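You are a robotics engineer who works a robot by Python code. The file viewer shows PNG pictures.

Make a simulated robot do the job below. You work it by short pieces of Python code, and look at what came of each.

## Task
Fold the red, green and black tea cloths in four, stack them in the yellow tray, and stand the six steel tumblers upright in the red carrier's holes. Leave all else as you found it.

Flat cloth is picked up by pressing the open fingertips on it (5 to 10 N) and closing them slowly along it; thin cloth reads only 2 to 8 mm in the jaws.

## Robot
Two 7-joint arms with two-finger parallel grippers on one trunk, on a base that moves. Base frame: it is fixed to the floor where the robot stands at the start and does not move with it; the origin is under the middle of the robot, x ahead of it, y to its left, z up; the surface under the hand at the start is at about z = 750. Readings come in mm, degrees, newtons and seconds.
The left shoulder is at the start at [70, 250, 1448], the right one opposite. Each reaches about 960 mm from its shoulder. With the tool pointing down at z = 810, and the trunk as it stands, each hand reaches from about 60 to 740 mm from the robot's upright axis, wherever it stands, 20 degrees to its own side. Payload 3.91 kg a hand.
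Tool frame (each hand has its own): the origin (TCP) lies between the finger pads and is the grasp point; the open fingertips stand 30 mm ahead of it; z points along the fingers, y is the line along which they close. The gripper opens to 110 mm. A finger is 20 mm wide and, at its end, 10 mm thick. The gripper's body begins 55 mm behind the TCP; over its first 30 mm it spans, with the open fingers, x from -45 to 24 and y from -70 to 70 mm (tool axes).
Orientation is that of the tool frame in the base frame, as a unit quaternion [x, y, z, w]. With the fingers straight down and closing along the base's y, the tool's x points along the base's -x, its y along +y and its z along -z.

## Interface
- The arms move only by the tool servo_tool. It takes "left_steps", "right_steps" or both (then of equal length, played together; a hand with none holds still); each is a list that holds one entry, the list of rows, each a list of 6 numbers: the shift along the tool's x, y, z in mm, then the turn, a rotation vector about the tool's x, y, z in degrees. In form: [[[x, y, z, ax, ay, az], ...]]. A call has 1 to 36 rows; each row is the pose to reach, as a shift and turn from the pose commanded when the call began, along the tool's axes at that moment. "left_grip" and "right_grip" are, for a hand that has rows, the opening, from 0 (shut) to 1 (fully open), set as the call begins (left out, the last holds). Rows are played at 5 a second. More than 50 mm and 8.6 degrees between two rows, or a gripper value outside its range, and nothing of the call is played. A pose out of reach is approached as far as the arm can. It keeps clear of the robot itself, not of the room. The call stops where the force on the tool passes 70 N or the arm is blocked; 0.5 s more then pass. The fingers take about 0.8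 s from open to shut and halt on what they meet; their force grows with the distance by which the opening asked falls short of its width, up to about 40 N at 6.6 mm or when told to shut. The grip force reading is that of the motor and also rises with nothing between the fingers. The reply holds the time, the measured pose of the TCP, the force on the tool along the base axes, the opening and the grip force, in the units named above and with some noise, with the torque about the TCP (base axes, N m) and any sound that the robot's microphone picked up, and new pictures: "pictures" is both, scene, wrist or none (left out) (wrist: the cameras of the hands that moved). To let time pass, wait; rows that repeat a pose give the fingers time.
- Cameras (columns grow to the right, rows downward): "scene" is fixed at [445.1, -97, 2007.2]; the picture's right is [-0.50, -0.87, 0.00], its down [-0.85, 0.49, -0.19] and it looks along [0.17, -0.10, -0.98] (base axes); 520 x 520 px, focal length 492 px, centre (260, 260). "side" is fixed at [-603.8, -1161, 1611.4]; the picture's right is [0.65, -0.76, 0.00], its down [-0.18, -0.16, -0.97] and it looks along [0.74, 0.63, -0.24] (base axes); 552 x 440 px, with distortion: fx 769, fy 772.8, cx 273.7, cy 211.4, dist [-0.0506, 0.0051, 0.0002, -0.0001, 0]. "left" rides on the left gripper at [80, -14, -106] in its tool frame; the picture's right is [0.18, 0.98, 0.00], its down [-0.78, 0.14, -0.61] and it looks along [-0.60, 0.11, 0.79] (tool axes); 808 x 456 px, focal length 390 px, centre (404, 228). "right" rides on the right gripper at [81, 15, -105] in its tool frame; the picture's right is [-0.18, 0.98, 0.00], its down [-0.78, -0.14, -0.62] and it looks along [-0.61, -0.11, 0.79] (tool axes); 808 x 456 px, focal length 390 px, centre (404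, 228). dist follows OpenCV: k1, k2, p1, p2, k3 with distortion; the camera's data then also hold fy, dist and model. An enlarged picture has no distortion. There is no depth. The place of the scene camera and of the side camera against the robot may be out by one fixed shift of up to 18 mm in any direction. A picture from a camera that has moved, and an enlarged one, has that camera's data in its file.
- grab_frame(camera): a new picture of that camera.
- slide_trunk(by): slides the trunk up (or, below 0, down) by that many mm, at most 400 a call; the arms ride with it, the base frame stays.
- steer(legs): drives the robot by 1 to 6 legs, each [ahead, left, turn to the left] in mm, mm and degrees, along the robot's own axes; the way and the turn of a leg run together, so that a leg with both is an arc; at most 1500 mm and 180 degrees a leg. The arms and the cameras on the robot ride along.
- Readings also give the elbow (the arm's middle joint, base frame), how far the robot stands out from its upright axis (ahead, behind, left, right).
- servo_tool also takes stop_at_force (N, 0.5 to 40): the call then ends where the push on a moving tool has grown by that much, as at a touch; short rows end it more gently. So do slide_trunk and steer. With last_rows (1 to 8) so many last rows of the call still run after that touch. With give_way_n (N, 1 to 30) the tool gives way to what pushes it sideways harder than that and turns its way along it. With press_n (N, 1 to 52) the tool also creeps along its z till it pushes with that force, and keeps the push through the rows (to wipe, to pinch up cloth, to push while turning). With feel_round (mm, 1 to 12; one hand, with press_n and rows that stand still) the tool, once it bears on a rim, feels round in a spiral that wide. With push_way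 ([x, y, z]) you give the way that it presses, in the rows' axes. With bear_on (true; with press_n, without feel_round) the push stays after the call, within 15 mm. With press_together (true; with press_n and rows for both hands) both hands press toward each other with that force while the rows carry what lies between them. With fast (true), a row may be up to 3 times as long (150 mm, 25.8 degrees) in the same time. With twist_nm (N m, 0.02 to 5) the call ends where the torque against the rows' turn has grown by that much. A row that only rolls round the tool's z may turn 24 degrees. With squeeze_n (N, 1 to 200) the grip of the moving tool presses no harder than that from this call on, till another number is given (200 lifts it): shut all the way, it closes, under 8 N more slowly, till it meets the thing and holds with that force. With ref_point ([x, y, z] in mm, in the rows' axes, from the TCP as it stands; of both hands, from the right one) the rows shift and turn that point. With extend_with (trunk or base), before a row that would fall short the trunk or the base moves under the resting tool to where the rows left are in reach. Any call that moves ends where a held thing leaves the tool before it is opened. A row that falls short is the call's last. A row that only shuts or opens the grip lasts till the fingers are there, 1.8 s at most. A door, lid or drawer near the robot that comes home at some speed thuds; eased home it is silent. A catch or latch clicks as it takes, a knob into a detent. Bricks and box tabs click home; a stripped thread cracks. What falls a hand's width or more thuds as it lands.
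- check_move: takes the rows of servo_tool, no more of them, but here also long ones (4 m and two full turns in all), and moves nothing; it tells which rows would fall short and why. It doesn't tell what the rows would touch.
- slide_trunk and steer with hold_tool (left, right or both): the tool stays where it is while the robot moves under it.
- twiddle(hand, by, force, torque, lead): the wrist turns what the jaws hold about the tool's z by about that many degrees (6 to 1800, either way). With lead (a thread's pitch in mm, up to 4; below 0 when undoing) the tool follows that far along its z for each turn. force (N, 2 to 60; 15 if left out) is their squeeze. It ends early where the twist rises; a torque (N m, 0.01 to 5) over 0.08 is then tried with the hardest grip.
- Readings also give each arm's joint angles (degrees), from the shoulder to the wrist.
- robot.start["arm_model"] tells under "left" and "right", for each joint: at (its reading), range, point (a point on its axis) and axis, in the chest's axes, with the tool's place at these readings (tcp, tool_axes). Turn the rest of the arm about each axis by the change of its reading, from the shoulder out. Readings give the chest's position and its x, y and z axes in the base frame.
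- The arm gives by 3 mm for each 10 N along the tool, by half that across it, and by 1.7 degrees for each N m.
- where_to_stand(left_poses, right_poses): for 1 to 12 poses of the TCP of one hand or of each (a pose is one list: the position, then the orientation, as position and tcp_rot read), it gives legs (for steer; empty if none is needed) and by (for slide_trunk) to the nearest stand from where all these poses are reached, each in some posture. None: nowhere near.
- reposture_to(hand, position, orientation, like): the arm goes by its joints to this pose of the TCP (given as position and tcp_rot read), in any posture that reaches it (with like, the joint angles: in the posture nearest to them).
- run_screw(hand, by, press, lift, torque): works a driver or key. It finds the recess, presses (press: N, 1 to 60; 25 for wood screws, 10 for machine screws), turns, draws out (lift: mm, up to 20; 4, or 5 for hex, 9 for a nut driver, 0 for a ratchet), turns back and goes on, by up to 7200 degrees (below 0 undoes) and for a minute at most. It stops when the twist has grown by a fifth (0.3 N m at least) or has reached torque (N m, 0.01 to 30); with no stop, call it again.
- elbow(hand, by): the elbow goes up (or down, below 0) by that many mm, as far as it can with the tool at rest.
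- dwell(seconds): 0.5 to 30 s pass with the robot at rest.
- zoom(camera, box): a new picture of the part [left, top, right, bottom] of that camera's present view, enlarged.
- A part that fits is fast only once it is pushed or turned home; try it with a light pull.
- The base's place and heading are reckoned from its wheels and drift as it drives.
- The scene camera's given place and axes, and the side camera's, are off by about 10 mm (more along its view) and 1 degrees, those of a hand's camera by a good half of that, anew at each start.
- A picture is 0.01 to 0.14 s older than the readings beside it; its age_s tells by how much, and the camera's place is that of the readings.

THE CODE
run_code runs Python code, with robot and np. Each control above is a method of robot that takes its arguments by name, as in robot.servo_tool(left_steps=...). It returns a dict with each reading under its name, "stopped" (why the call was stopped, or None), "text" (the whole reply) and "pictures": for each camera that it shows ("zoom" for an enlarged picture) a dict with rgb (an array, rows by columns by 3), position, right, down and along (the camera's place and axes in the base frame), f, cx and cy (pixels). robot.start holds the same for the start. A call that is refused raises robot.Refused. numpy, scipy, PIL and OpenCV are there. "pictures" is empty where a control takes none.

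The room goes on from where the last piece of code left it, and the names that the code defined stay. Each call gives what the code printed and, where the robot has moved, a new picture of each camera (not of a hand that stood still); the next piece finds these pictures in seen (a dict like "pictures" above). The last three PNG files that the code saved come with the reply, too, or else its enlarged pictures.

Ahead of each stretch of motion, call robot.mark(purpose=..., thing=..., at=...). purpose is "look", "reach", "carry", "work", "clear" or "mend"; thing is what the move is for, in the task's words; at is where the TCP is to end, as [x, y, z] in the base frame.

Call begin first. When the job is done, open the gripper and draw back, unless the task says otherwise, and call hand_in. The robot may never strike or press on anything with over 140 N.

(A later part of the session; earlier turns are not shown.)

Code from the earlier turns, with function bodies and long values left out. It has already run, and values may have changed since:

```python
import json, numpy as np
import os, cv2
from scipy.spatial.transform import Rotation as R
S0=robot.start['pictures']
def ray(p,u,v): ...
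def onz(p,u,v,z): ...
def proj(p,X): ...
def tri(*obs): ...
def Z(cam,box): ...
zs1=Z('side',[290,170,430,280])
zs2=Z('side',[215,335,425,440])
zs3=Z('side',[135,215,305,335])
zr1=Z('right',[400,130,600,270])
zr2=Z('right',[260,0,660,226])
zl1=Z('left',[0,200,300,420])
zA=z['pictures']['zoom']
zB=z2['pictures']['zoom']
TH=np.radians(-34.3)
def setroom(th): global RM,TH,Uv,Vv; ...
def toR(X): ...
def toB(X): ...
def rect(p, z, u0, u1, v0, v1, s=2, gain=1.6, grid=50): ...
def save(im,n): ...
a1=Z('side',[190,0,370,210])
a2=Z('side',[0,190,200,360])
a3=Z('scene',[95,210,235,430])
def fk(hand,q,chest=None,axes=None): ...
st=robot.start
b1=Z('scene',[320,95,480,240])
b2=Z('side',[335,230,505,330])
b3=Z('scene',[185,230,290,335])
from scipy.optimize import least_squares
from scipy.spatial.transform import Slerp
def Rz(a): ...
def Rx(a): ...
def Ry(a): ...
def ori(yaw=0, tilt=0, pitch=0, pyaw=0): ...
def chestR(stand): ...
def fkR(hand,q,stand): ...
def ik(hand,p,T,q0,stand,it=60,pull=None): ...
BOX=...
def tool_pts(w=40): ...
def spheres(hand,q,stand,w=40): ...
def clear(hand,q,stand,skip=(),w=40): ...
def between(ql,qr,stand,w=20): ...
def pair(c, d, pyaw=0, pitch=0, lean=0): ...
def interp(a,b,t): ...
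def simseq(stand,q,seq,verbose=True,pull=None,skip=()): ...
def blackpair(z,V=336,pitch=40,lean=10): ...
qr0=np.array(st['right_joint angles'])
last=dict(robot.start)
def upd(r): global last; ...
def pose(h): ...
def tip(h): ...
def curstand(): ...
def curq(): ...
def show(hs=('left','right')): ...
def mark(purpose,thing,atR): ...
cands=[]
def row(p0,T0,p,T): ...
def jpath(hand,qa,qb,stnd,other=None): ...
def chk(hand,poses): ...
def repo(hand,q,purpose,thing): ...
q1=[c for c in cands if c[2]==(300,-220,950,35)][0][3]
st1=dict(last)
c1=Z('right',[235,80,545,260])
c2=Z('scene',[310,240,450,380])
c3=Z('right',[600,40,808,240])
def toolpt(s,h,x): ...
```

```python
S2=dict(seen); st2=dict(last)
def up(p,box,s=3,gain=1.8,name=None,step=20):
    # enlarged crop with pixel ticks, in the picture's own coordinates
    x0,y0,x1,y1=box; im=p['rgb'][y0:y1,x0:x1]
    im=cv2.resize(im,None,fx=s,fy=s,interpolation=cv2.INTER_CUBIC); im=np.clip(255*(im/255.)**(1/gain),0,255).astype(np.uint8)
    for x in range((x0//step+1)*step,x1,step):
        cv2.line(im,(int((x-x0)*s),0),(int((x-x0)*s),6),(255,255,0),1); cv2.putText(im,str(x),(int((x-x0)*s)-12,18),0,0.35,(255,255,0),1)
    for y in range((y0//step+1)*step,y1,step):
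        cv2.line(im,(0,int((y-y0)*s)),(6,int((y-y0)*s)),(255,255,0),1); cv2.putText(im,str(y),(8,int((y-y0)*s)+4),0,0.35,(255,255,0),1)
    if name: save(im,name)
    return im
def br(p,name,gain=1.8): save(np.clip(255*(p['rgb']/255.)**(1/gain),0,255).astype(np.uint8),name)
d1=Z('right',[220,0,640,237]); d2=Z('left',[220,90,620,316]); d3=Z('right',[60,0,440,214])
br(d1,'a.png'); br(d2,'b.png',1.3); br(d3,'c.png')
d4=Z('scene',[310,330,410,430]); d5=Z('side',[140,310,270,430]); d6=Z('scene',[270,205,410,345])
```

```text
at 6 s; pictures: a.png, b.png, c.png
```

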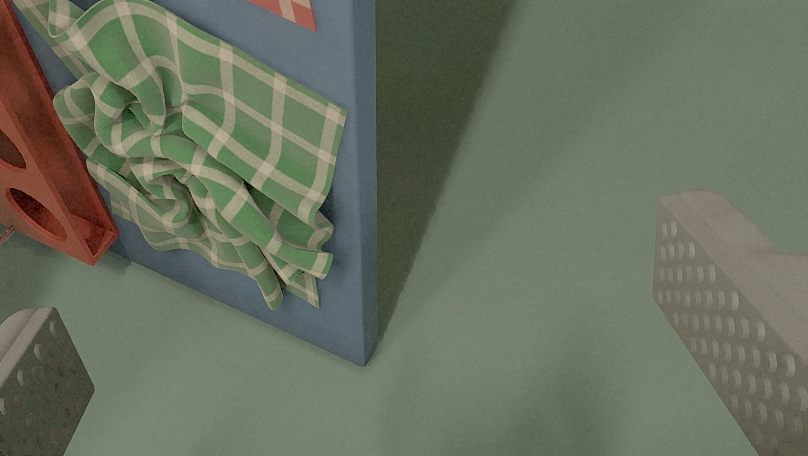

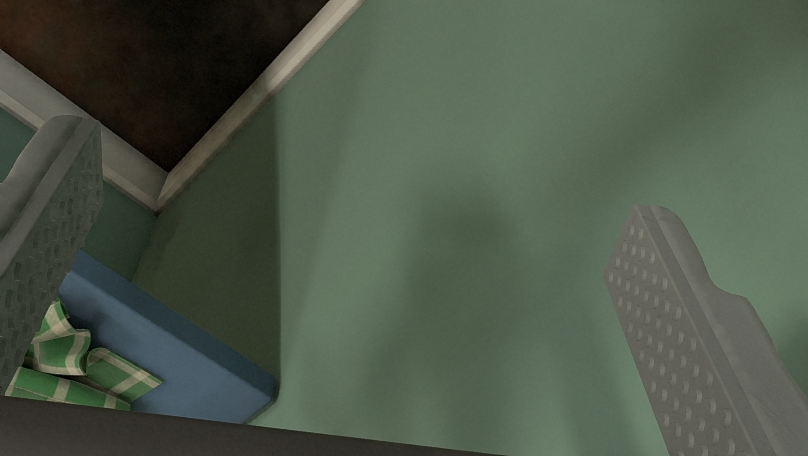

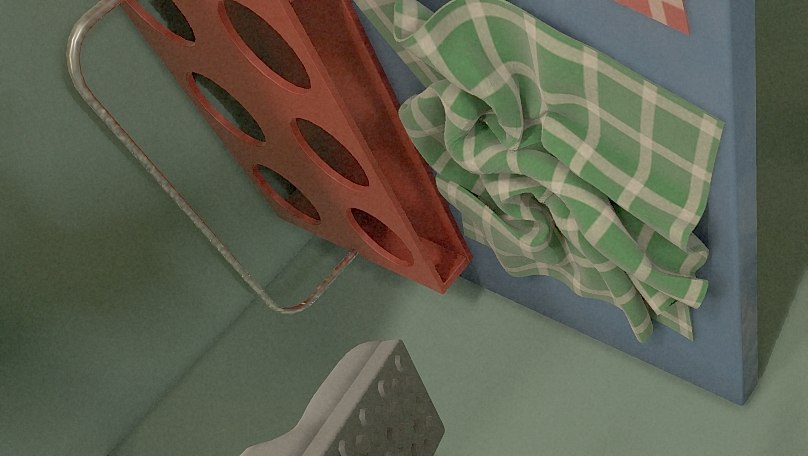

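```python
br(d4,'d.png'); br(c1,'e.png'); br(d6,'f.png',1.4)
```

```text
at 6 s; pictures: d.png, e.png, f.png
```

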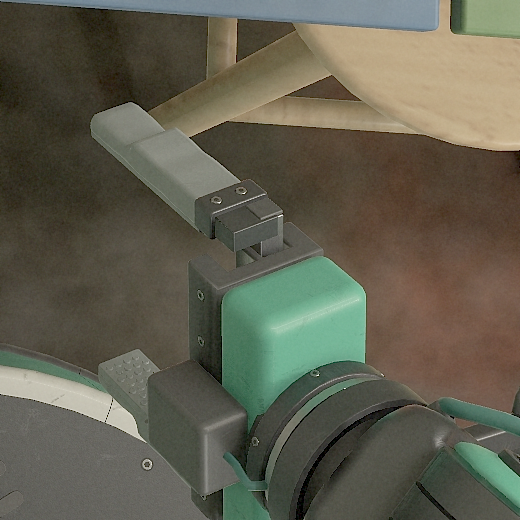

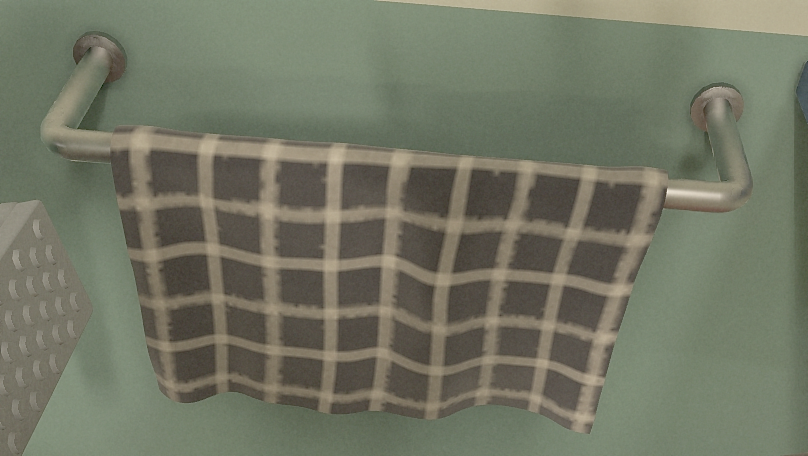

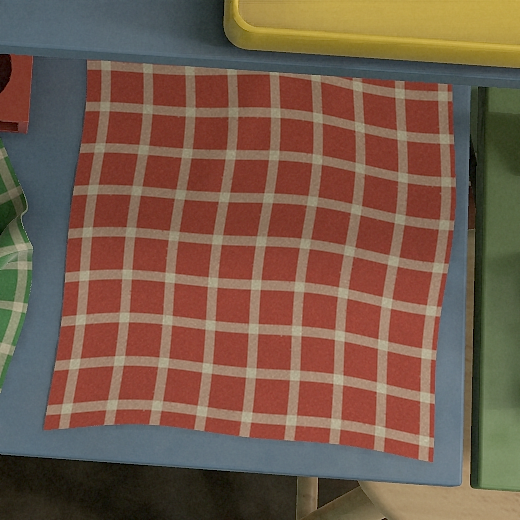

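```python
def toolT(s,h): return np.array(s[h+'_position'],float),R.from_quat(s[h+'_tcp_rot']).as_matrix()
CAL={k:np.zeros(6) for k in('scene','side','left','right')}
def corr(p,cam,s=None,c=None,pe=None):
    c=CAL[cam] if c is None else c
    q=dict(p); A=np.array([p['right'],p['down'],p['along']],float); o=np.array(p['position'],float)
    Q=R.from_rotvec(np.radians(c[3:])).as_matrix()
    o=o+c[:3]@A; A=Q.T@A
    if pe is not None:
        t=np.array(s[cam+'_position']); W=R.from_rotvec(np.radians(pe[3:])).as_matrix()
        o=t+pe[:3]+W@(o-t); A=A@W.T
    q['position']=o; q['right'],q['down'],q['along']=A; return q
STS={0:st,1:st1,2:st2}
PIC={'zA':(zA,'scene',0),'zB':(zB,'scene',0),'b3':(b3,'scene',0),'d6':(d6,'scene',0),'c2':(c2,'scene',0),'b1':(b1,'scene',0),
'zs1':(zs1,'side',0),'zs2':(zs2,'side',0),'zs3':(zs3,'side',0),'a1':(a1,'side',0),'a2':(a2,'side',0),'b2':(b2,'side',0),
'zr1':(zr1,'right',0),'zr2':(zr2,'right',0),'c1':(c1,'right',1),'c3':(c3,'right',1),'d1':(d1,'right',2),'d3':(d3,'right',2),
'zl1':(zl1,'left',0),'l0':(S0['left'],'left',0),'d2':(d2,'left',0)}
OBS={'red_nl':[('d6',44,430),('zr2',480,88),('l0',132,165),('d1',315,31)],
'red_fl':[('zr2',313,385),('zl1',76,221),('zs2',489,395)],
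'g_nr':[('b3',402,470),('zr2',532,95),('d1',347,110),('zs2',87,415),('l0',175,178)],
'g_nl':[('b3',45,386),('d1',319,307),('d2',163,382)],
'g_fl':[('b3',84,37),('zr1',528,175),('zs2',267,292)],
'g_fr':[('b3',419,56),('zr1',283,79),('zs2',334,381)],
'tab_fl':[('zr2',762,205),('zs2',25,287),('zl1',738,182),('d1',365,366)],
'car_fl':[('zr1',573,225),('zs2',263,243),('zA',173,377),('d3',444,293)],
'car_fr':[('zr1',269,98),('zs2',341,353),('zA',392,392)],
'h1':[('zr1',289,167),('zs2',367,327)],'h2':[('zr1',391,207),('zs2',338,291),('d3',331,152)],'h3':[('zr1',488,245),('zs2',312,257),('d3',381,237)],
'h4':[('zr1',226,270),('zs2',459,317)],'h5':[('zr1',324,306),('zs2',427,281),('d3',226,106)],'h6':[('zr1',416,340),('zs2',398,247),('d3',286,193)],
'rail_f':[('zA',45,373),('zs3',472,97),('c1',716,106)],'rail_n':[('zB',27,329),('zs3',50,123),('c1',100,56)],
'blk_lf':[('zs3',445,335),('c1',590,434)],
'shelf_fl':[('zA',44,317),('zs1',22,219),('c3',217,147)],
't1':[('zA',127,94),('zs1',279,104),('c3',639,73)],'t4':[('zA',178,198),('zs1',186,124),('c3',511,107)],'t5':[('zA',314,239),('zs1',205,164),('c3',572,241)],
't6':[('zA',432,219),('zs1',293,196)],'t2':[('zA',300,79),('zs1',388,147)],'t3':[('zA',437,91),('zs1',456,187)]}
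ONTAB=['red_nl','red_fl','g_nr','g_nl','g_fl','g_fr','tab_fl']
FING=[('d1','right',2,(10,-55,30),54,306),('d1','right',2,(-10,-55,30),96,390),('d1','right',2,(10,55,30),658,198),('d1','right',2,(-10,55,30),652,297),
('d2','left',0,(10,-55,30),101,119),('d2','left',0,(-10,-55,30),104,202),('d2','left',0,(10,55,30),635,204),('d2','left',0,(-10,55,30),602,277),
('c2','right',1,(10,55,30),54,99),('c2','right',1,(10,-55,30),53,391),
('a1','right',0,(10,55,30),206,393),('a1','right',0,(-10,55,30),222,390),('a1','right',0,(10,-55,30),312,414),
('a2','left',0,(10,55,30),277,351),('a2','left',0,(-10,55,30),296,346),('a2','left',0,(10,-55,30),363,387)]
cams=['scene','side','left','right']; names=list(OBS); pes=[('right',0),('right',1),('right',2),('left',0)]
X0=np.array([tri(*[(PIC[a][0],u,v) for a,u,v in OBS[n]])[0] for n in names])
def unpack(x):
    C=dict(zip(cams,x[:24].reshape(4,6))); PE=dict(zip(pes,x[24:24+6*len(pes)].reshape(-1,6))); k=24+6*len(pes)
    return C,PE,x[k],x[k+1:].reshape(-1,3)
def resid(x,lab=None):
    C,PE,zt_,X=unpack(x); r=[]
    PP={k:corr(p,c,STS[i],C[c],PE.get((c,i))) for k,(p,c,i) in PIC.items()}
    for n,Xn in zip(names,X):
        for a,u,v in OBS[n]:
            e=proj(PP[a],Xn)-[u,v]; r+=list(e/2.0)
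            if lab is not None and np.abs(e).max()>4: lab.append((n,a,e))
        if n in ONTAB: r.append((Xn[2]-zt_)/2)
    for a,h,i,xt,u,v in FING:
        t,T=toolT(STS[i],h); pe=PE[(h,i)]; Xn=t+pe[:3]+R.from_rotvec(np.radians(pe[3:])).as_matrix()@T@np.array(xt,float)
        e=proj(PP[a],Xn)-[u,v]; r+=list(e/2.5)
        if lab is not None and np.abs(e).max()>3: lab.append((xt,a,e))
    for c in cams: r+=list(C[c]/([14,14,16,1,1,1] if c in('scene','side') else [6,6,8,.6,.6,.6]))
    for k in pes: r+=list(PE[k]/[2.5,2.5,2.5,.25,.25,.25])
    r.append((zt_-751)/5)
    return np.array(r)
x0=np.r_[np.zeros(24+6*len(pes)),750,X0.ravel()]
sol=least_squares(resid,x0,loss='soft_l1'); lab=[]; resid(sol.x,lab)
C,PE,zt_,X=unpack(sol.x); np.set_printoptions(precision=2); print(C,PE,zt_,lab,sep='\n'); np.set_printoptions(precision=1)
for n,Xn in zip(names,X): print(n,toR(Xn))
```

```text
{'scene': array([11.58, -6.74, 23.78, -0.66,  0.16,  0.16]), 'side': array([ 6.48,  1.65,  6.96, -0.3 ,  0.05, -0.35]), 'left': array([ 1.3 , -1.83, -7.39,  0.89, -0.66,  0.  ]), 'right': array([ 1.75,  6.49, 17.42, -0.  , -0.56,  0.31])}
{('right', 0): array([-0.83,  0.99, -0.5 ,  0.16, -0.  ,  0.04]), ('right', 1): array([ 0.5 ,  1.64,  2.21,  0.15, -0.08, -0.  ]), ('right', 2): array([ 3.57, -0.78,  4.88,  0.09, -0.46, -0.15]), ('left', 0): array([-3.61, -1.27, -3.06, -0.1 ,  0.1 , -0.06])}
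742.3138091291678
[('car_fr', 'zA', array([-4.58,  0.73])), ((-10, 55, 30), 'd1', array([0.06, 3.22])), ((10, 55, 30), 'c2', array([-0.48,  4.05]))]
red_nl [512.8 107.7 744.5]
red_fl [831.9  98.3 741.9]
g_nr [499.4 146.8 743.1]
g_nl [529.3 330.4 742.7]
g_fl [712.2 327.5 740.9]
g_fr [714.5 151.5 742.3]
tab_fl [495.2 392.9 739.3]
car_fl [716.7 354.7 775.4]
car_fr [714.4 135.5 778.3]
h1 [749.9 169.1 779.6]
h2 [750.7 241.5 777.3]
h3 [750.7 313.6 776.8]
h4 [834.8 169.9 777.4]
h5 [835.2 241.7 776.7]
h6 [835.3 313.5 776.4]
rail_f [ 636.7  398.3 1098.7]
rail_n [ 328.7  399.4 1101. ]
blk_lf [591.3 301.  954.2]
shelf_fl [ 672.7  396.2 1126.7]
t1 [ 813.   336.3 1204.8]
t4 [ 739.8  293.7 1206. ]
t5 [ 717.3  199.6 1207.4]
t6 [ 736.8  121.9 1207.9]
t2 [ 832.   218.4 1205.5]
t3 [ 829.6  123.7 1206.6]
at 6 s; pictures: none, as the robot has not moved
```

```python
CAL.update({k:v.copy() for k,v in C.items()})
cs=lambda p: corr(p,'scene'); cd=lambda p: corr(p,'side')
print('stool',toR(onz(cs(zB),381,257,0)),toR(onz(cs(c2),381,460,0)), 'base rim',[toR(onz(cs(zB),u,v,220)) for u,v in((225,360),(310,319),(400,345),(467,470))])
print('tray',[toR(tri((cs(b1),a,b),(cd(b2),c,d))[0]) for a,b,c,d in((45,402,50,129),(437,427,188,237),(62,70,338,109))])
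print('tray rim z',[toR(onz(cs(b1),a,b,1163)) for a,b in((41,300),(240,416),(445,260),(250,76))])
print('shelf edge',[toR(onz(cs(b1),a,b,1127)) for a,b in((10,430),(432,461))],toR(tri((cs(b1),433,461),(cd(b2),178,308))[0]),toR(tri((cs(b1),433,467),(cd(b2),178,335))[0]))
print('table edge',[toR(onz(cs(d6),a,b,743)) for a,b in((5,455),(460,485))])
print('black',toR(tri((cs(a3),291,98),(cd(zs3),455,122),(corr(c1,'right'),667,178))[0]),toR(tri((cs(a3),257,421),(cd(zs3),109,143),(corr(c1,'right'),112,135))[0]))
print('rail',toR(tri((cs(a3),294,85),(cd(zs3),470,129),(corr(c1,'right'),690,197))[0]),toR(tri((cs(a3),255,432),(cd(zs3),97,152),(corr(c1,'right'),97,146))[0]))
print('handle',toR(tri((corr(zr1,'right'),222,270),(cd(zs2),429,262),(corr(d3,'right'),76,55))[0]),toR(tri((corr(zr1,'right'),513,374),(cd(zs2),347,177),(corr(d3,'right'),285,311))[0]))
save(rect(cs(d6),743,470,800,-210,150,s=2),'a.png')
```

```text
stool [ 427.3 -140.1    0. ] [ 426.9 -448.9    0. ] base rim [array([191.4, 213.4, 220. ]), array([287.7,  38.9, 220. ]), array([ 247.7, -154.9,  220. ]), array([   8.8, -302.6,  220. ])]
tray [array([ 680.3,   47.6, 1164.7]), array([ 680.1, -159.1, 1167.8]), array([ 870.9,   46.3, 1164.1])]
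tray rim z [array([ 737.5,   51.9, 1163. ]), array([ 680.3,  -56.5, 1163. ]), array([ 775.6, -165.5, 1163. ]), array([ 875.7,  -58. , 1163. ])]
shelf edge [array([ 674. ,   61.1, 1127. ]), array([ 672.8, -172.3, 1127. ])] [ 671.1 -170.4 1133.2] [ 670.5 -175.1 1120.3]
table edge [array([494.1, 133.1, 743. ]), array([ 495.6, -173.4,  743. ])]
black [ 602.2  319.2 1104.8] [ 359.5  318.9 1107.2]
rail [ 613.7  318.7 1097.9] [ 351.2  320.5 1100.5]
handle [796.7 146.  839.6] [798.2 347.8 834.8]
at 6 s; pictures: a.png
```

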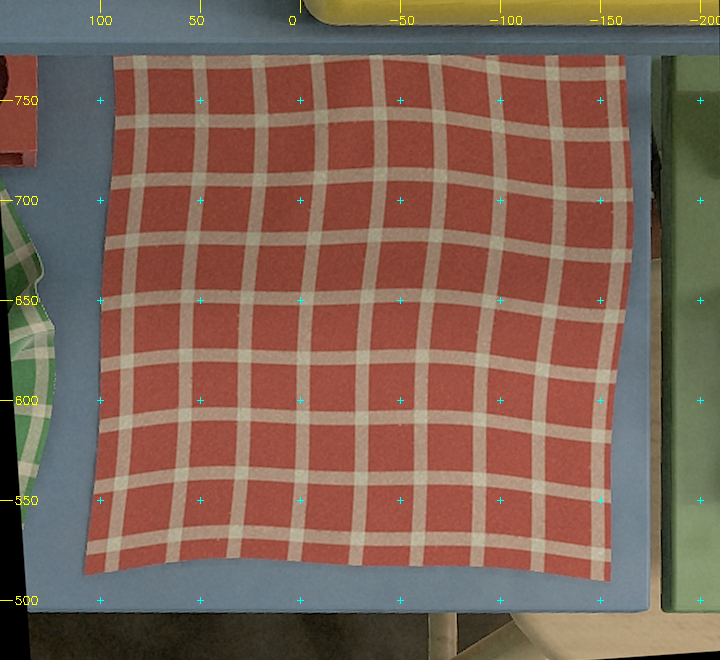

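```python
BOX.update({'shelf':((670,-173,1105),(880,400,1130)),'shelfR':((670,-900,1098),(880,-173,1125)),'crate':((670,-600,1125),(880,-186,1192)),
 'table':((493,-900,720),(880,400,743)),'back':((877,-900,0),(1000,500,2200)),'lwall':((-900,398,0),(900,600,2200)),
 'rail':((320,311,1090),(645,400,1110)),'black':((355,298,945),(605,332,1110)),'tumblers':((685,88,1127),(866,370,1208)),
 'carrier':((713,133,743),(872,357,779)),'handle':((788,135,743),(802,355,850)),
 'trayF':((676,-167,1127),(683,53,1166)),'trayL':((676,47,1127),(877,53,1166)),'trayR':((676,-167,1127),(877,-160,1166))})
def legfor(U0,V0,hd):
    x,y,h=last['robot x, y, heading']; d=toB([U0,V0,0])[:2]-[x,y]; th=hd+np.degrees(TH)-h
    d=(Rz(-h-th/2)@np.r_[d,0])[:2]/np.sinc(np.radians(th/2)/np.pi)
    return [round(float(d[0]),1),round(float(d[1]),1),round(float(th),1)]
leg=legfor(80,-200,15); print(leg)
ns=(80,-200,15,1447.5)
mark('reach','red tea cloth',fkR('left',curq()['left'],ns)[0])
r=upd(robot.steer(legs=[leg])); print(r['text']); show()
if r['stopped'] is None:
    mark('reach','red tea cloth',pose('left')[0]-[0,0,95])
    r=upd(robot.slide_trunk(by=-95)); show()
```

```text
[-9.3, -219.3, -19.4]
time_s: 8.1
left_position: [293.1, -266.7, 998.0]
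left_tcp_rot: [0.17, 0.985, 0.004, -0.001]
left_wrist_force: [0.0, -0.1, -0.3]
left_moment: [0.01, 0.0, -0.01]
left_width: 110.2
left_gripper_force: 0.1
left_joint angles: [-8.0, -3.3, -30.0, 120.4, -7.8, -115.1, 26.0]
left_elbow: [54.8, -18.0, 1051.1]
right_position: [162.4, -523.0, 949.6]
right_tcp_rot: [-0.421, 0.846, -0.181, 0.273]
right_wrist_force: [-0.2, 0.1, 0.1]
right_moment: [-0.03, 0.02, 0.02]
right_width: 110.2
right_gripper_force: 0.0
right_joint angles: [-39.7, 19.9, -12.6, 129.3, -1.5, -48.5, -47.0]
right_elbow: [-322.1, -520.1, 1145.1]
trunk travel left (down, up): [-883.0, 57.0]
robot x, y, heading: [-47.0, -208.9, -19.3]
stands out: [400.0, 290.0, 310.0, 450.0]
chest position: [-47.0, -214.8, 1447.6]
chest axes: [[0.9428, -0.3332, -0.0007], [0.3332, 0.9428, 0.002], [0.0, -0.0021, 1.0]]
t 8.1 stopped None stand [  82.2 -203.9   14.8 1447.6]
  left tip [392.3 -55.  968. ] z [-0.01, 0.01, -1.0] F [ 0.1 -0.1 -0.3] w 110.2 gf 0.1 q [  -8   -3  -30  120   -8 -115   26] el [  55.   16. 1051.] [(220, 'shelf', 'body'), (228, 'trayF', 'body')]
  right tip [ 445.4 -332.   926. ] z [0.55, 0.28, -0.79] F [-0.2 -0.   0.1] w 110.2 gf 0.0 q [-40  20 -13 129  -2 -48 -47] el [  27. -611. 1145.] [(225, 'shelfR', 'body'), (233, 'crate', 'body')]
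t 9.9 stopped None stand [  81.9 -202.1   14.8 1353.2]
  left tip [392.  -53.7 873.5] z [-0.0, 0.0, -1.0] F [ 0.1 -0.1  0.1] w 110.2 gf 0.0 q [  -8   -3  -30  120   -8 -115   26] el [ 55.  16. 956.] [(221, 'table', 'body'), (234, 'shelf', 'fore')]
  right tip [ 444.4 -330.6  831.8] z [0.55, 0.28, -0.79] F [ 0.1 -0.2  0. ] w 110.2 gf 0.1 q [-40  20 -13 129  -2 -48 -47] el [  27. -611. 1051.] [(178, 'table', 'body'), (264, 'shelfR', 'body')]
at 10 s; pictures: scene, right, left, side
```

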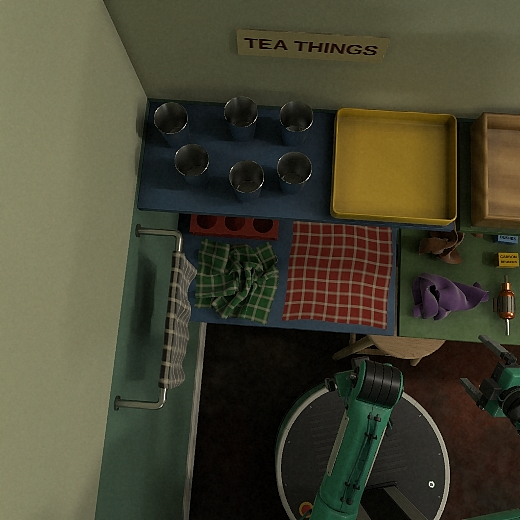

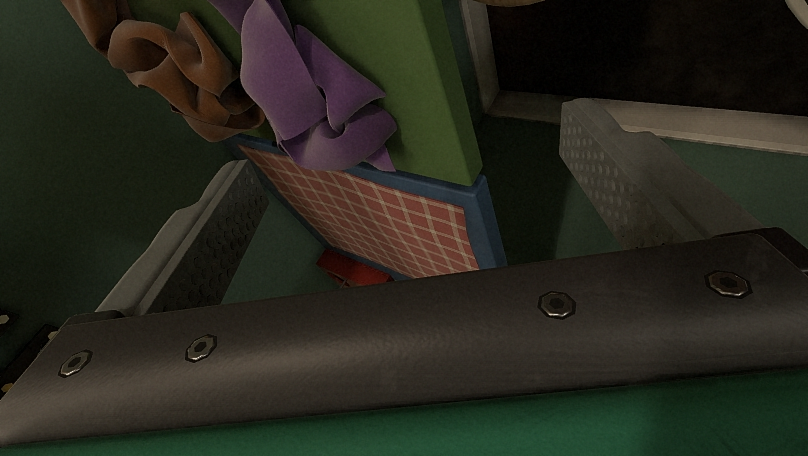

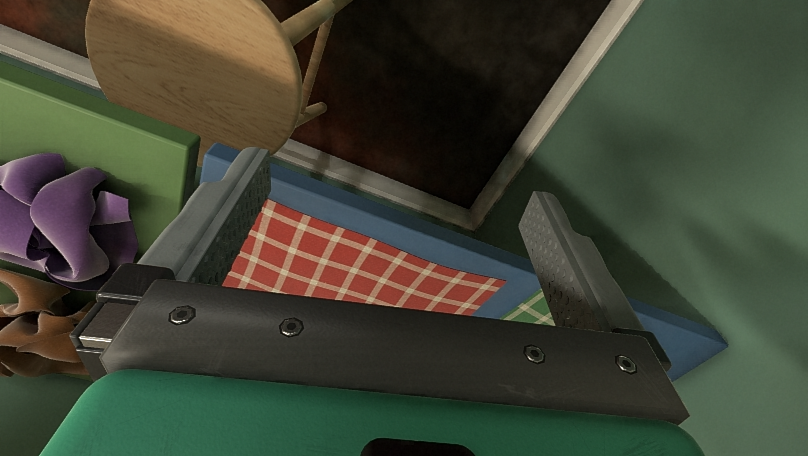

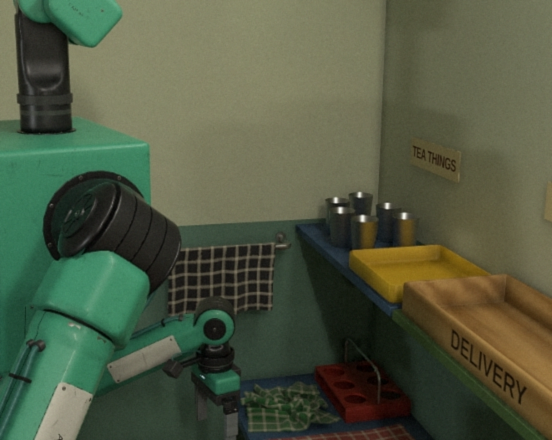

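```python
from scipy.interpolate import CubicSpline, PchipInterpolator
from scipy.spatial.transform import RotationSpline
ZT=743.
def tp(tipxyz,T): return (np.array(tipxyz,float)-30*T[:,2],T)
def mkpath(wps,v=40,w=7.5,ease=True,lin=False):
    # wps: list of {hand:(p,T)}; returns {hand:[(p,T)...]}; v mm and w deg a row at most
    hs=[h for h in('left','right') if any(h in x for x in wps)]
    W={h:[pose(h)] for h in hs}
    for x in wps:
        for h in hs: W[h].append(x.get(h,W[h][-1]))
    n=len(wps)
    def cost(a,b): return max(np.linalg.norm(a[0]-b[0])/v,np.degrees(R.from_matrix(b[1]@a[1].T).magnitude())/w)
    s=np.r_[0,np.cumsum([max(0.3,max(cost(W[h][i],W[h][i+1]) for h in hs)) for i in range(n)])]
    F={}
    for h in hs:
        tips=np.array([p+30*T[:,2] for p,T in W[h]]); Rs=R.from_matrix([T for p,T in W[h]])
        fp=(lambda t,tips=tips:np.array([np.interp(t,s,tips[:,k]) for k in range(3)]).T) if lin or n==1 else PchipInterpolator(s,tips)
        fr=Slerp(s,Rs) if lin or n==1 else RotationSpline(s,Rs)
        F[h]=(fp,fr)
    td=np.linspace(0,s[-1],300); D={}
    for h in hs:
        Tm=F[h][1](td); P_=F[h][0](td)-30*Tm.as_matrix()[:,:,2]
        D[h]=np.maximum(np.linalg.norm(np.diff(P_,axis=0),axis=1)/v,np.degrees((Tm[1:]*Tm[:-1].inv()).magnitude())/w)
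    c=np.r_[0,np.cumsum(np.max([D[h] for h in hs],axis=0)+1e-9)]
    N=max(1,int(np.ceil(c[-1]+(1.0 if ease and c[-1]>2 else 0))))
    st_=np.ones(N)
    if ease and N>3: st_[0]=0.55; st_[-1]=0.45
    ts=np.clip(np.interp(np.cumsum(st_)/st_.sum()*c[-1],c,td),0,s[-1])
    out={}
    for h in hs:
        Tm=F[h][1](ts).as_matrix(); out[h]=list(zip(F[h][0](ts)-30*Tm[:,:,2],Tm))
    return out
def rowsof(path): return {h+'_steps':[[row(*pose(h),p,T) for p,T in ps]] for h,ps in path.items()}
def test(path,skip=(),w=40,pull=True,verbose=True):
    stnd=curstand(); q=curq(); worst={h:[(999,)] for h in path}; bw=(999,); em=0; N=len(next(iter(path.values())))
    for i in range(N):
        for h in path:
            q[h],e=ik(h,*path[h][i],q[h],stnd,30,pull=QREF[h] if pull else None); em=max(em,e)
            c=[x+(i,) for x in clear(h,q[h],stnd,skip,w)]
            if c[0]<worst[h][0]: worst[h]=c
        bw=min(bw,between(q['left'],q['right'],stnd,w))
    print('rows',N,'err',round(em),'between',bw)
    for h in path: print('  ',h,q[h].round().astype(int),'el',fkR(h,q[h],stnd)[2][3].round(),worst[h])
    if N<=36:
        t=robot.check_move(**rowsof(path))['text']; print('  ',t)
    return q
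def play(path,purpose,thing,**kw):
    h=kw.pop('markhand',None) or ('right' if 'right' in path else 'left'); mark(purpose,thing,path[h][-1][0])
    N=len(path[h]); r=None
    for i in range(0,N,36):
        r=upd(robot.servo_tool(**rowsof({k:v[i:i+36] for k,v in path.items()}),**kw))
        if r['stopped']: print('STOPPED',r['stopped']); break
    for k in r:
        if k not in robot.start and k not in('pictures',): print(k,':',r[k])
    return r
QREF=curq()
red={'left':tp((673,82,ZT+35),ori(-90,8)),'right':tp((671,-147,ZT+35),ori(90,8))}
mid={'left':tp((560,30,850),ori(-55,8,5)),'right':tp((560,-215,850),ori(85,8,12))}
path=mkpath([mid,red]); test(path,w=70); test(path,w=70,pull=False);
```

```text
rows 16 err 0 between (148, 'body', 'body')
   left [ 34   5 -29  58  28 -86 -84] el [ 306.  147. 1033.] [(40, 'carrier', 'finger', 15), (53, 'handle', 'body', 15)]
   right [ 20  -1 -17  76  12 -91 -58] el [ 355. -372.  984.] [(44, 'shelfR', 'fore', 13), (53, 'shelf', 'fore', 13)]
   every row is in reach
rows 16 err 0 between (148, 'body', 'body')
   left [ 36   9 -37  58  35 -84 -80] el [ 310.  171. 1043.] [(40, 'carrier', 'finger', 15), (53, 'handle', 'body', 15)]
   right [ 20  -1 -18  76  12 -91 -57] el [ 357. -375.  985.] [(44, 'shelfR', 'fore', 13), (53, 'shelf', 'fore', 13)]
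   every row is in reach
at 10 s; pictures: scene, side
```

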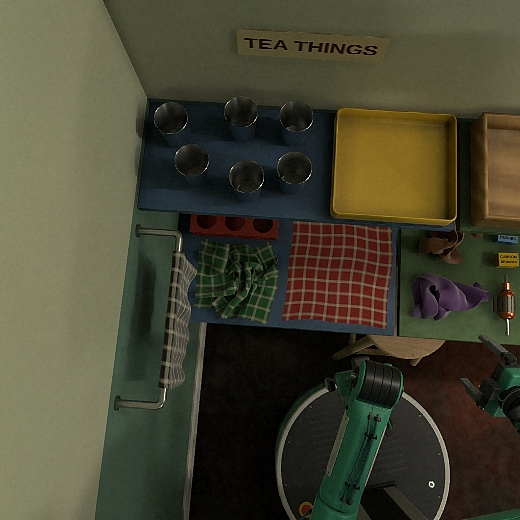

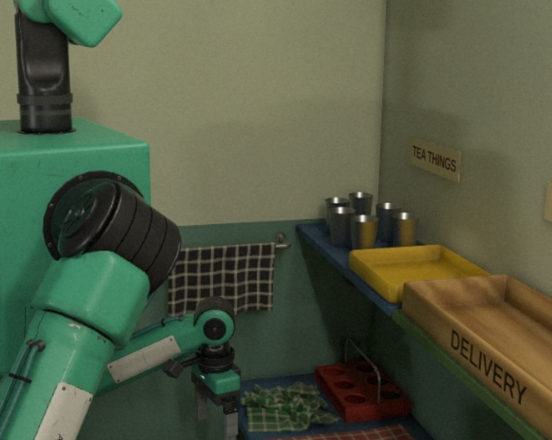

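```python
red={'left':tp((673,82,ZT+30),ori(-90,0)),'right':tp((671,-147,ZT+30),ori(90,0))}
mid={'left':tp((570,35,835),ori(-58,3,5)),'right':tp((570,-210,835),ori(85,5,12))}
path=mkpath([mid,red]); test(path,w=60)
r=play(path,'reach','red tea cloth',left_grip=0.4,right_grip=0.4); show()
```

```text
rows 16 err 0 between (138, 'body', 'body')
   left [ 35   5 -34  58  22 -86 -79] el [ 310.  144. 1035.] [(41, 'carrier', 'finger', 15), (59, 'handle', 'body', 15)]
   right [ 22  -4 -19  72   4 -93 -56] el [ 362. -352.  990.] [(48, 'shelfR', 'fore', 13), (54, 'shelf', 'fore', 13)]
   every row is in reach
left joints allow a turn about the tool's z of : [110.0, -200.0]
right joints allow a turn about the tool's z of : [30.0, -140.0]
t 14.1 stopped None stand [  85.6 -199.5   14.8 1352.9]
  left tip [672.   82.1 773.1] z [0.0, -0.01, -1.0] F [ 0.2 -0.1 -0.2] w 44.2 gf 0.1 q [ 37  10 -45  61  32 -84 -73] el [ 314.  177. 1047.] [(42, 'carrier', 'finger'), (60, 'handle', 'body')]
  right tip [ 673.  -147.9  771.4] z [-0.0, -0.0, -1.0] F [ 0.  -0.2  0.1] w 44.2 gf 0.0 q [ 22  -3 -20  73   5 -94 -55] el [ 365. -359.  989.] [(61, 'shelfR', 'fore'), (65, 'shelf', 'fore')]
at 14 s; pictures: scene, right, left, side
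```

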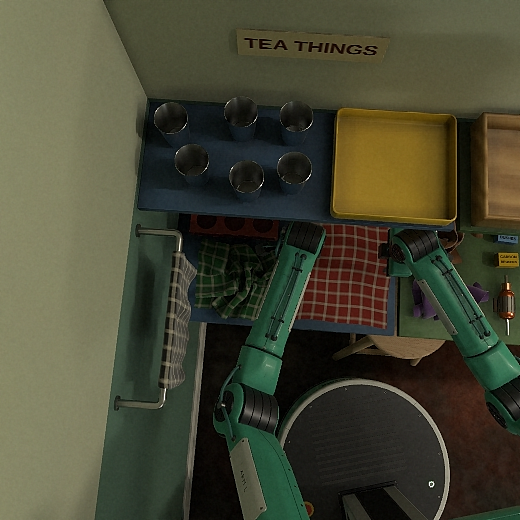

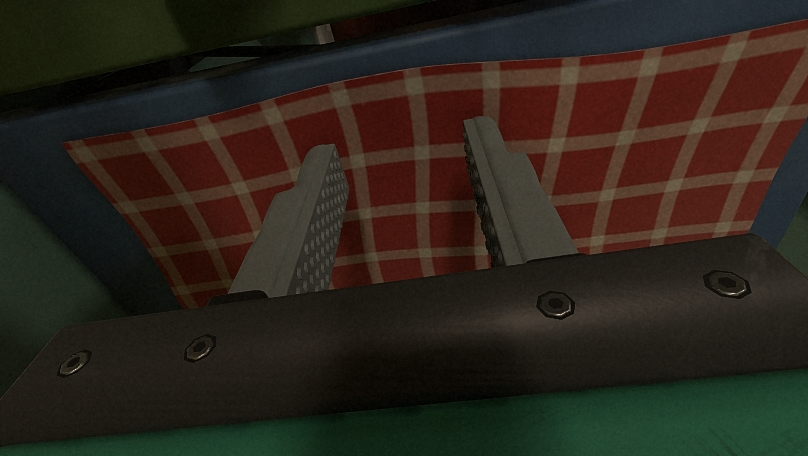

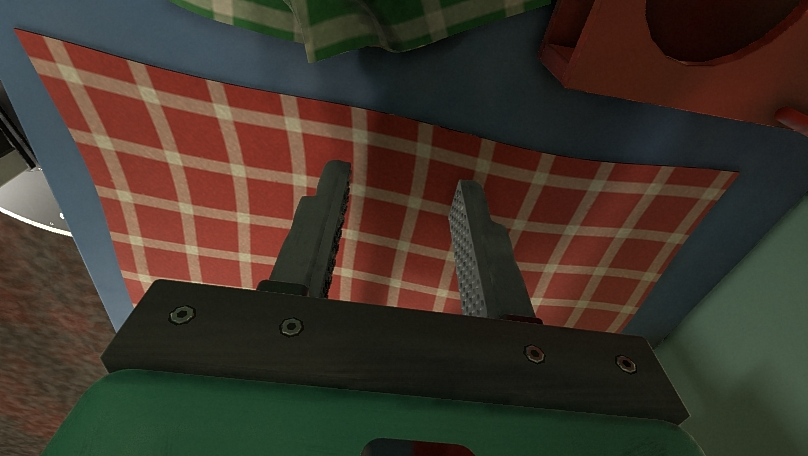

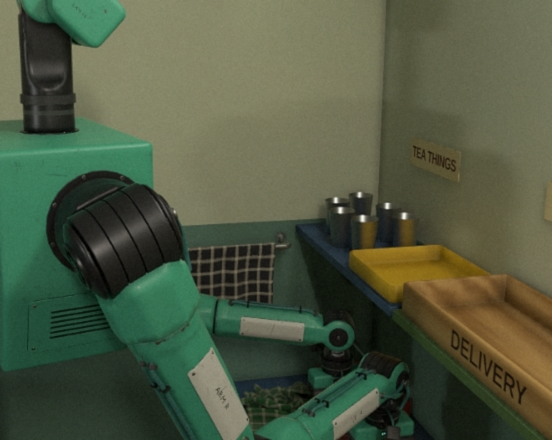

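```python
S3=dict(seen); st3=dict(last)
L=corr(seen['left'],'left'); Rr=corr(seen['right'],'right')
for zz in(738,743,748):
    a=toR(onz(L,15,28,zz));b=toR(onz(L,741,171,zz));c=toR(onz(Rr,64,143,zz))
    print(zz,'L near',a,'L far',b,'len',np.linalg.norm(a-b).round(1),'R far',c, 'R stripes',[toR(onz(Rr,u,v,zz))[:2] for u,v in((414,84),(490,78),(569,71),(652,62),(733,52))])
ia=rect(L,743,480,860,-20,160,s=2,gain=2,grid=25); ib=rect(Rr,743,480,860,-200,-40,s=2,gain=2.2,grid=25)
save(np.hstack([ia,ib]),'a.png')
```

```text
738 L near [502.9 109.4 738. ] L far [840.5 102.9 738. ] len 337.6 R far [ 822.4 -167.1  738. ] R stripes [array([ 665.7, -162.8]), array([ 635.6, -159.3]), array([ 605. , -156.1]), array([ 573.6, -153.4]), array([ 544. , -151.4])]
743 L near [507.3 111.1 743. ] L far [835.3 104.8 743. ] len 328.0 R far [ 817.2 -168.5  743. ] R stripes [array([ 665.5, -164.4]), array([ 636.4, -161. ]), array([ 606.7, -157.9]), array([ 576.3, -155.3]), array([ 547.6, -153.3])]
748 L near [511.7 112.8 748. ] L far [830.1 106.7 748. ] len 318.5 R far [ 812.1 -170.   748. ] R stripes [array([ 665.3, -165.9]), array([ 637.1, -162.7]), array([ 608.4, -159.7]), array([ 579. , -157.2]), array([ 551.3, -155.2])]
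at 14 s; pictures: a.png
```

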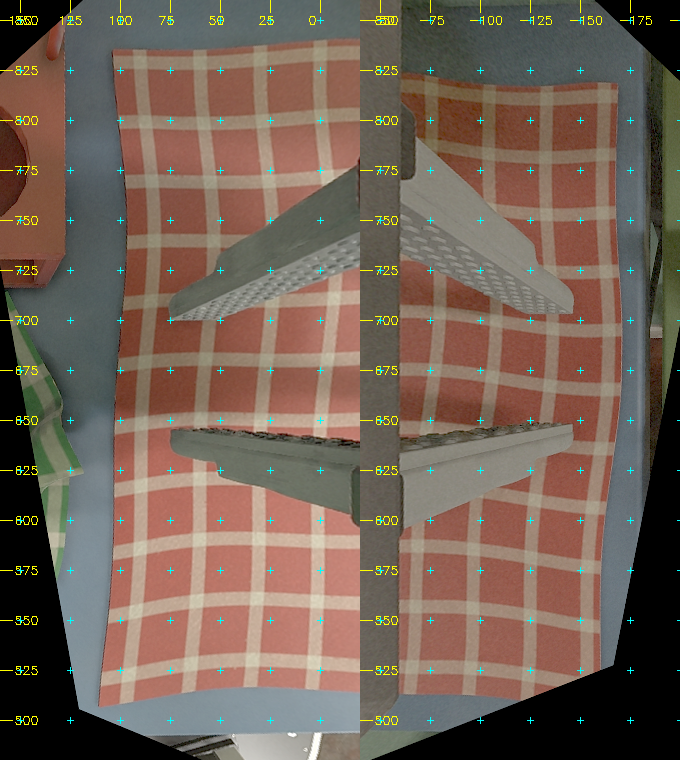

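```python
def still(hs,n): return {h+'_steps':[[[0]*6]*n] for h in hs}
def extra(r):
    for k in r:
        if k not in robot.start and k!='pictures' and 'joints allow' not in k: print('  ',k,':',r[k])
B=('left','right')
red={'left':tp((672,86,ZT+11),ori(-90,0)),'right':tp((662,-152,ZT+11),ori(90,0))}
r=play(mkpath([red],v=14),'reach','red tea cloth'); 
r=upd(robot.servo_tool(**still(B,5),press_n=7)); extra(r); show()
```

```text
left joints allow a turn about the tool's z of : [110.0, -210.0]
right joints allow a turn about the tool's z of : [30.0, -150.0]
   left_mean force : [-0.42, 0.75, 3.97]
   right_mean force : [0.21, -0.27, 0.38]
t 16.2 stopped None stand [  84.1 -200.1   14.8 1352.9]
  left tip [672.7  85.9 748.4] z [-0.0, 0.01, -1.0] F [-1.8  0.3  6.5] w 44.2 gf 0.2 q [ 38   9 -45  55  32 -81 -75] el [ 318.  169. 1048.] [(38, 'carrier', 'finger'), (54, 'handle', 'body')]
  right tip [ 662.  -152.4  742.1] z [-0.0, -0.0, -1.0] F [-0.3 -0.7  2.8] w 44.2 gf 0.2 q [ 20  -2 -20  70   5 -90 -55] el [ 355. -363.  984.] [(85, 'table', 'body'), (90, 'shelfR', 'fore')]
at 16 s; pictures: scene, right, left, side
```

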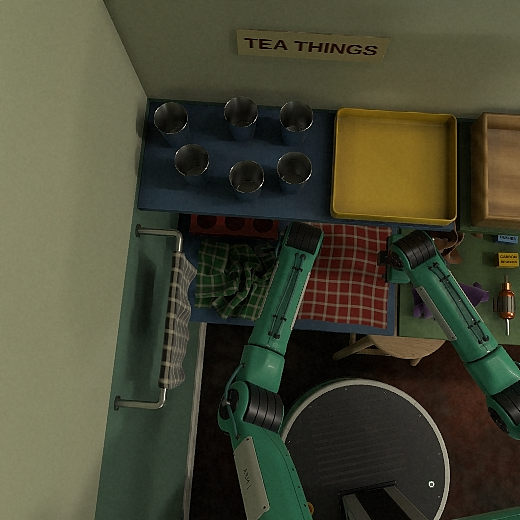

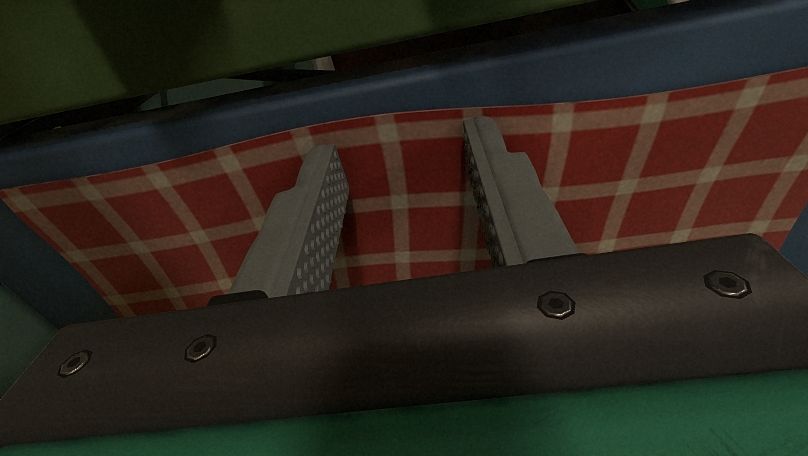

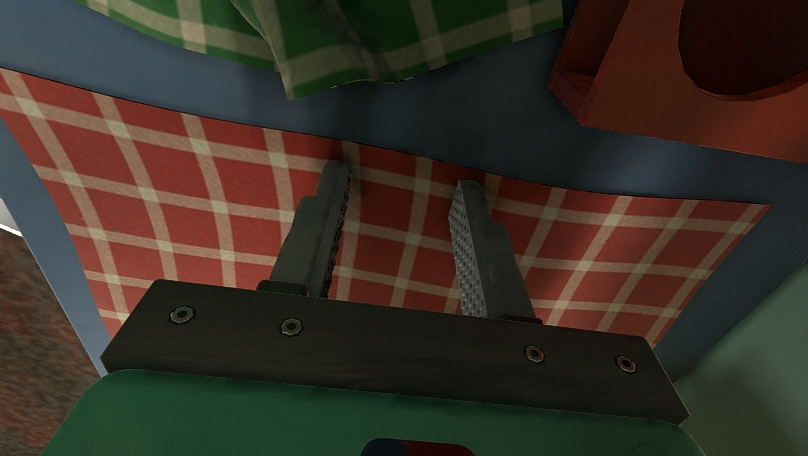

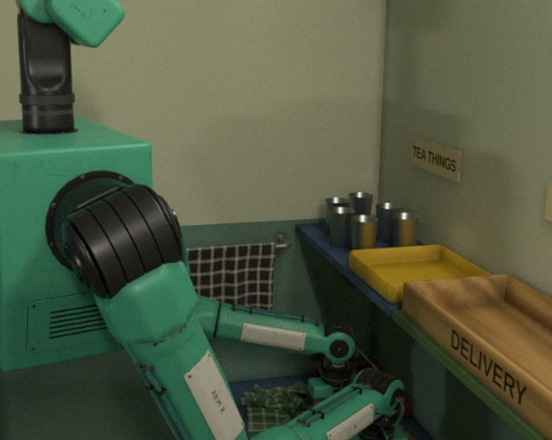

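```python
def brief(hs=B): print('  ',' | '.join(f"{h[0]} tip{tip(h)} F{toR(last[h+'_wrist_force'])} w{last[h+'_width']} gf{last[h+'_gripper_force']}" for h in hs),last['stopped'])
mark('work','red tea cloth',pose('right')[0])
r=upd(robot.servo_tool(**still(B,3),press_n=7)); brief()
if max(last[h+'_wrist_force'][2] for h in B)<11:
    r=upd(robot.servo_tool(**still(B,6),press_n=7,left_grip=0,right_grip=0,squeeze_n=25)); extra(r); brief()
```

```text
l tip[672.6  85.9 748.4] F[-1.3  0.5  6.5] w44.2 gf0.3 | r tip[ 662.3 -152.2  741.8] F[-1.1 -1.7  6.4] w44.2 gf0.6 None
   left_mean force : [-1.82, 0.08, 7.17]
   right_mean force : [-0.07, 0.61, 6.84]
   l tip[673.   85.3 748.5] F[-1.  -1.   4.8] w2.4 gf24.6 | r tip[ 662.2 -151.7  741.7] F[-1.1  0.3  8.9] w2.4 gf24.3 None
at 20 s; pictures: scene, right, left, side
```

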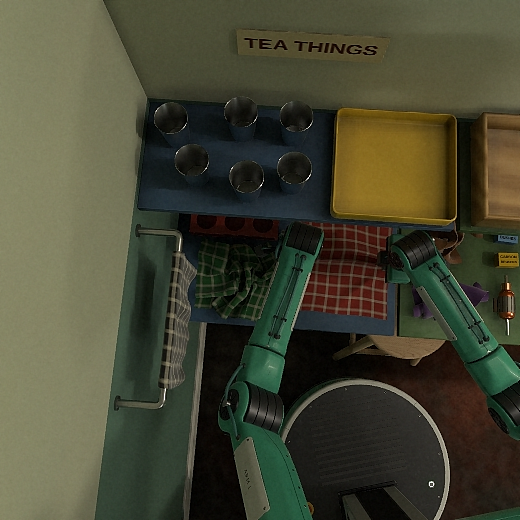

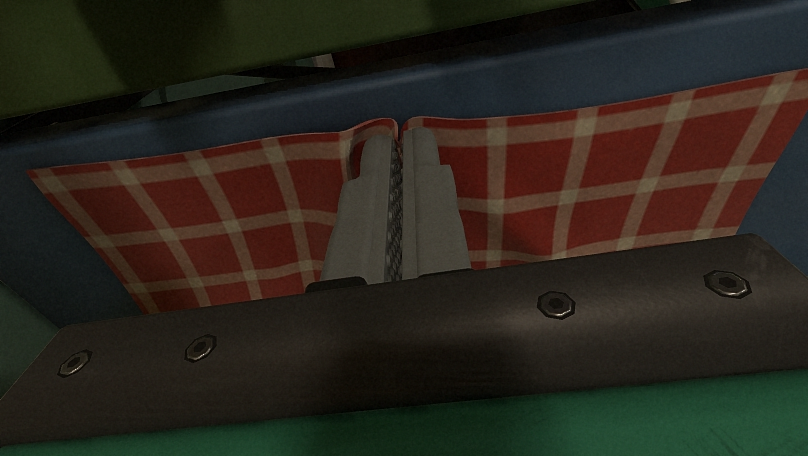

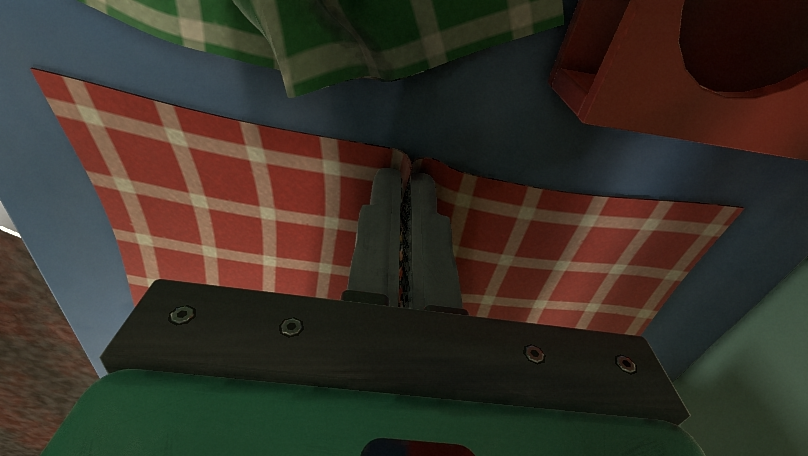

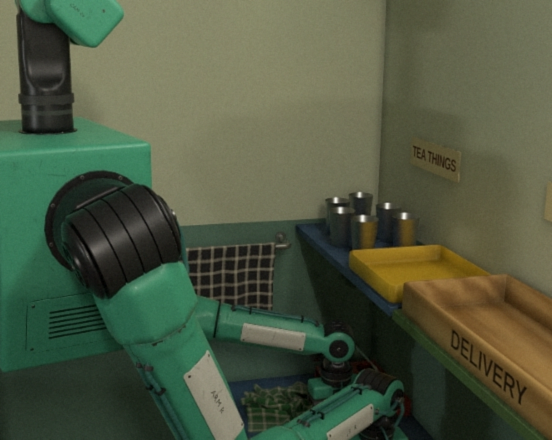

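```python
Z0={'left':748.5,'right':742.0}
def PR(u,v,h,d,pyaw=0,pitch=0,lean=0):
    out={}
    for hh,s in(('left',1),('right',-1)):
        T=ori(-90*s,lean,pitch,pyaw); t=np.array([u,v,Z0[hh]+h])+Rz(pyaw)@np.array([0,s*d/2,0]); out[hh]=tp(t,T)
    return out
path=mkpath([PR(652,-33,55,237,-2,8),PR(575,-33,145,237,-1,17),PR(500,-33,160,237,0,17),PR(462,-33,140,237,0,14)],v=24); test(path,pull=False,w=5)
r=play(path,'work','red tea cloth'); show()
```

```text
rows 14 err 0 between (147, 'body', 'body')
   left [ 12  35 -41 122  27 -93 -55] el [ 109.  290. 1026.] [(46, 'lwall', 'upper', 13), (88, 'rail', 'fore', 13)]
   right [  -5    0  -37  120  -14 -106  -43] el [ 194. -419.  954.] [(55, 'shelfR', 'fore', 3), (57, 'shelf', 'fore', 3)]
   every row is in reach
left joints allow a turn about the tool's z of : [180.0, -150.0]
right joints allow a turn about the tool's z of : [30.0, -230.0]
t 23.2 stopped None stand [  82.6 -199.7   14.8 1352.5]
  left tip [462.   85.8 885.8] z [0.24, 0.0, -0.97] F [ 0.  -1.1 -0.1] w 2.4 gf 24.8 q [ 12  35 -41 122  27 -93 -55] el [ 109.  290. 1027.] [(43, 'lwall', 'upper'), (87, 'rail', 'fore')]
  right tip [ 461.2 -150.3  878.7] z [0.24, -0.0, -0.97] F [ 0.4  1.7 -0.2] w 2.4 gf 24.3 q [  -5    0  -38  119  -14 -106  -42] el [ 195. -420.  953.] [(190, 'shelfR', 'body'), (193, 'shelf', 'body')]
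at 24 s; pictures: scene, right, left, side
```

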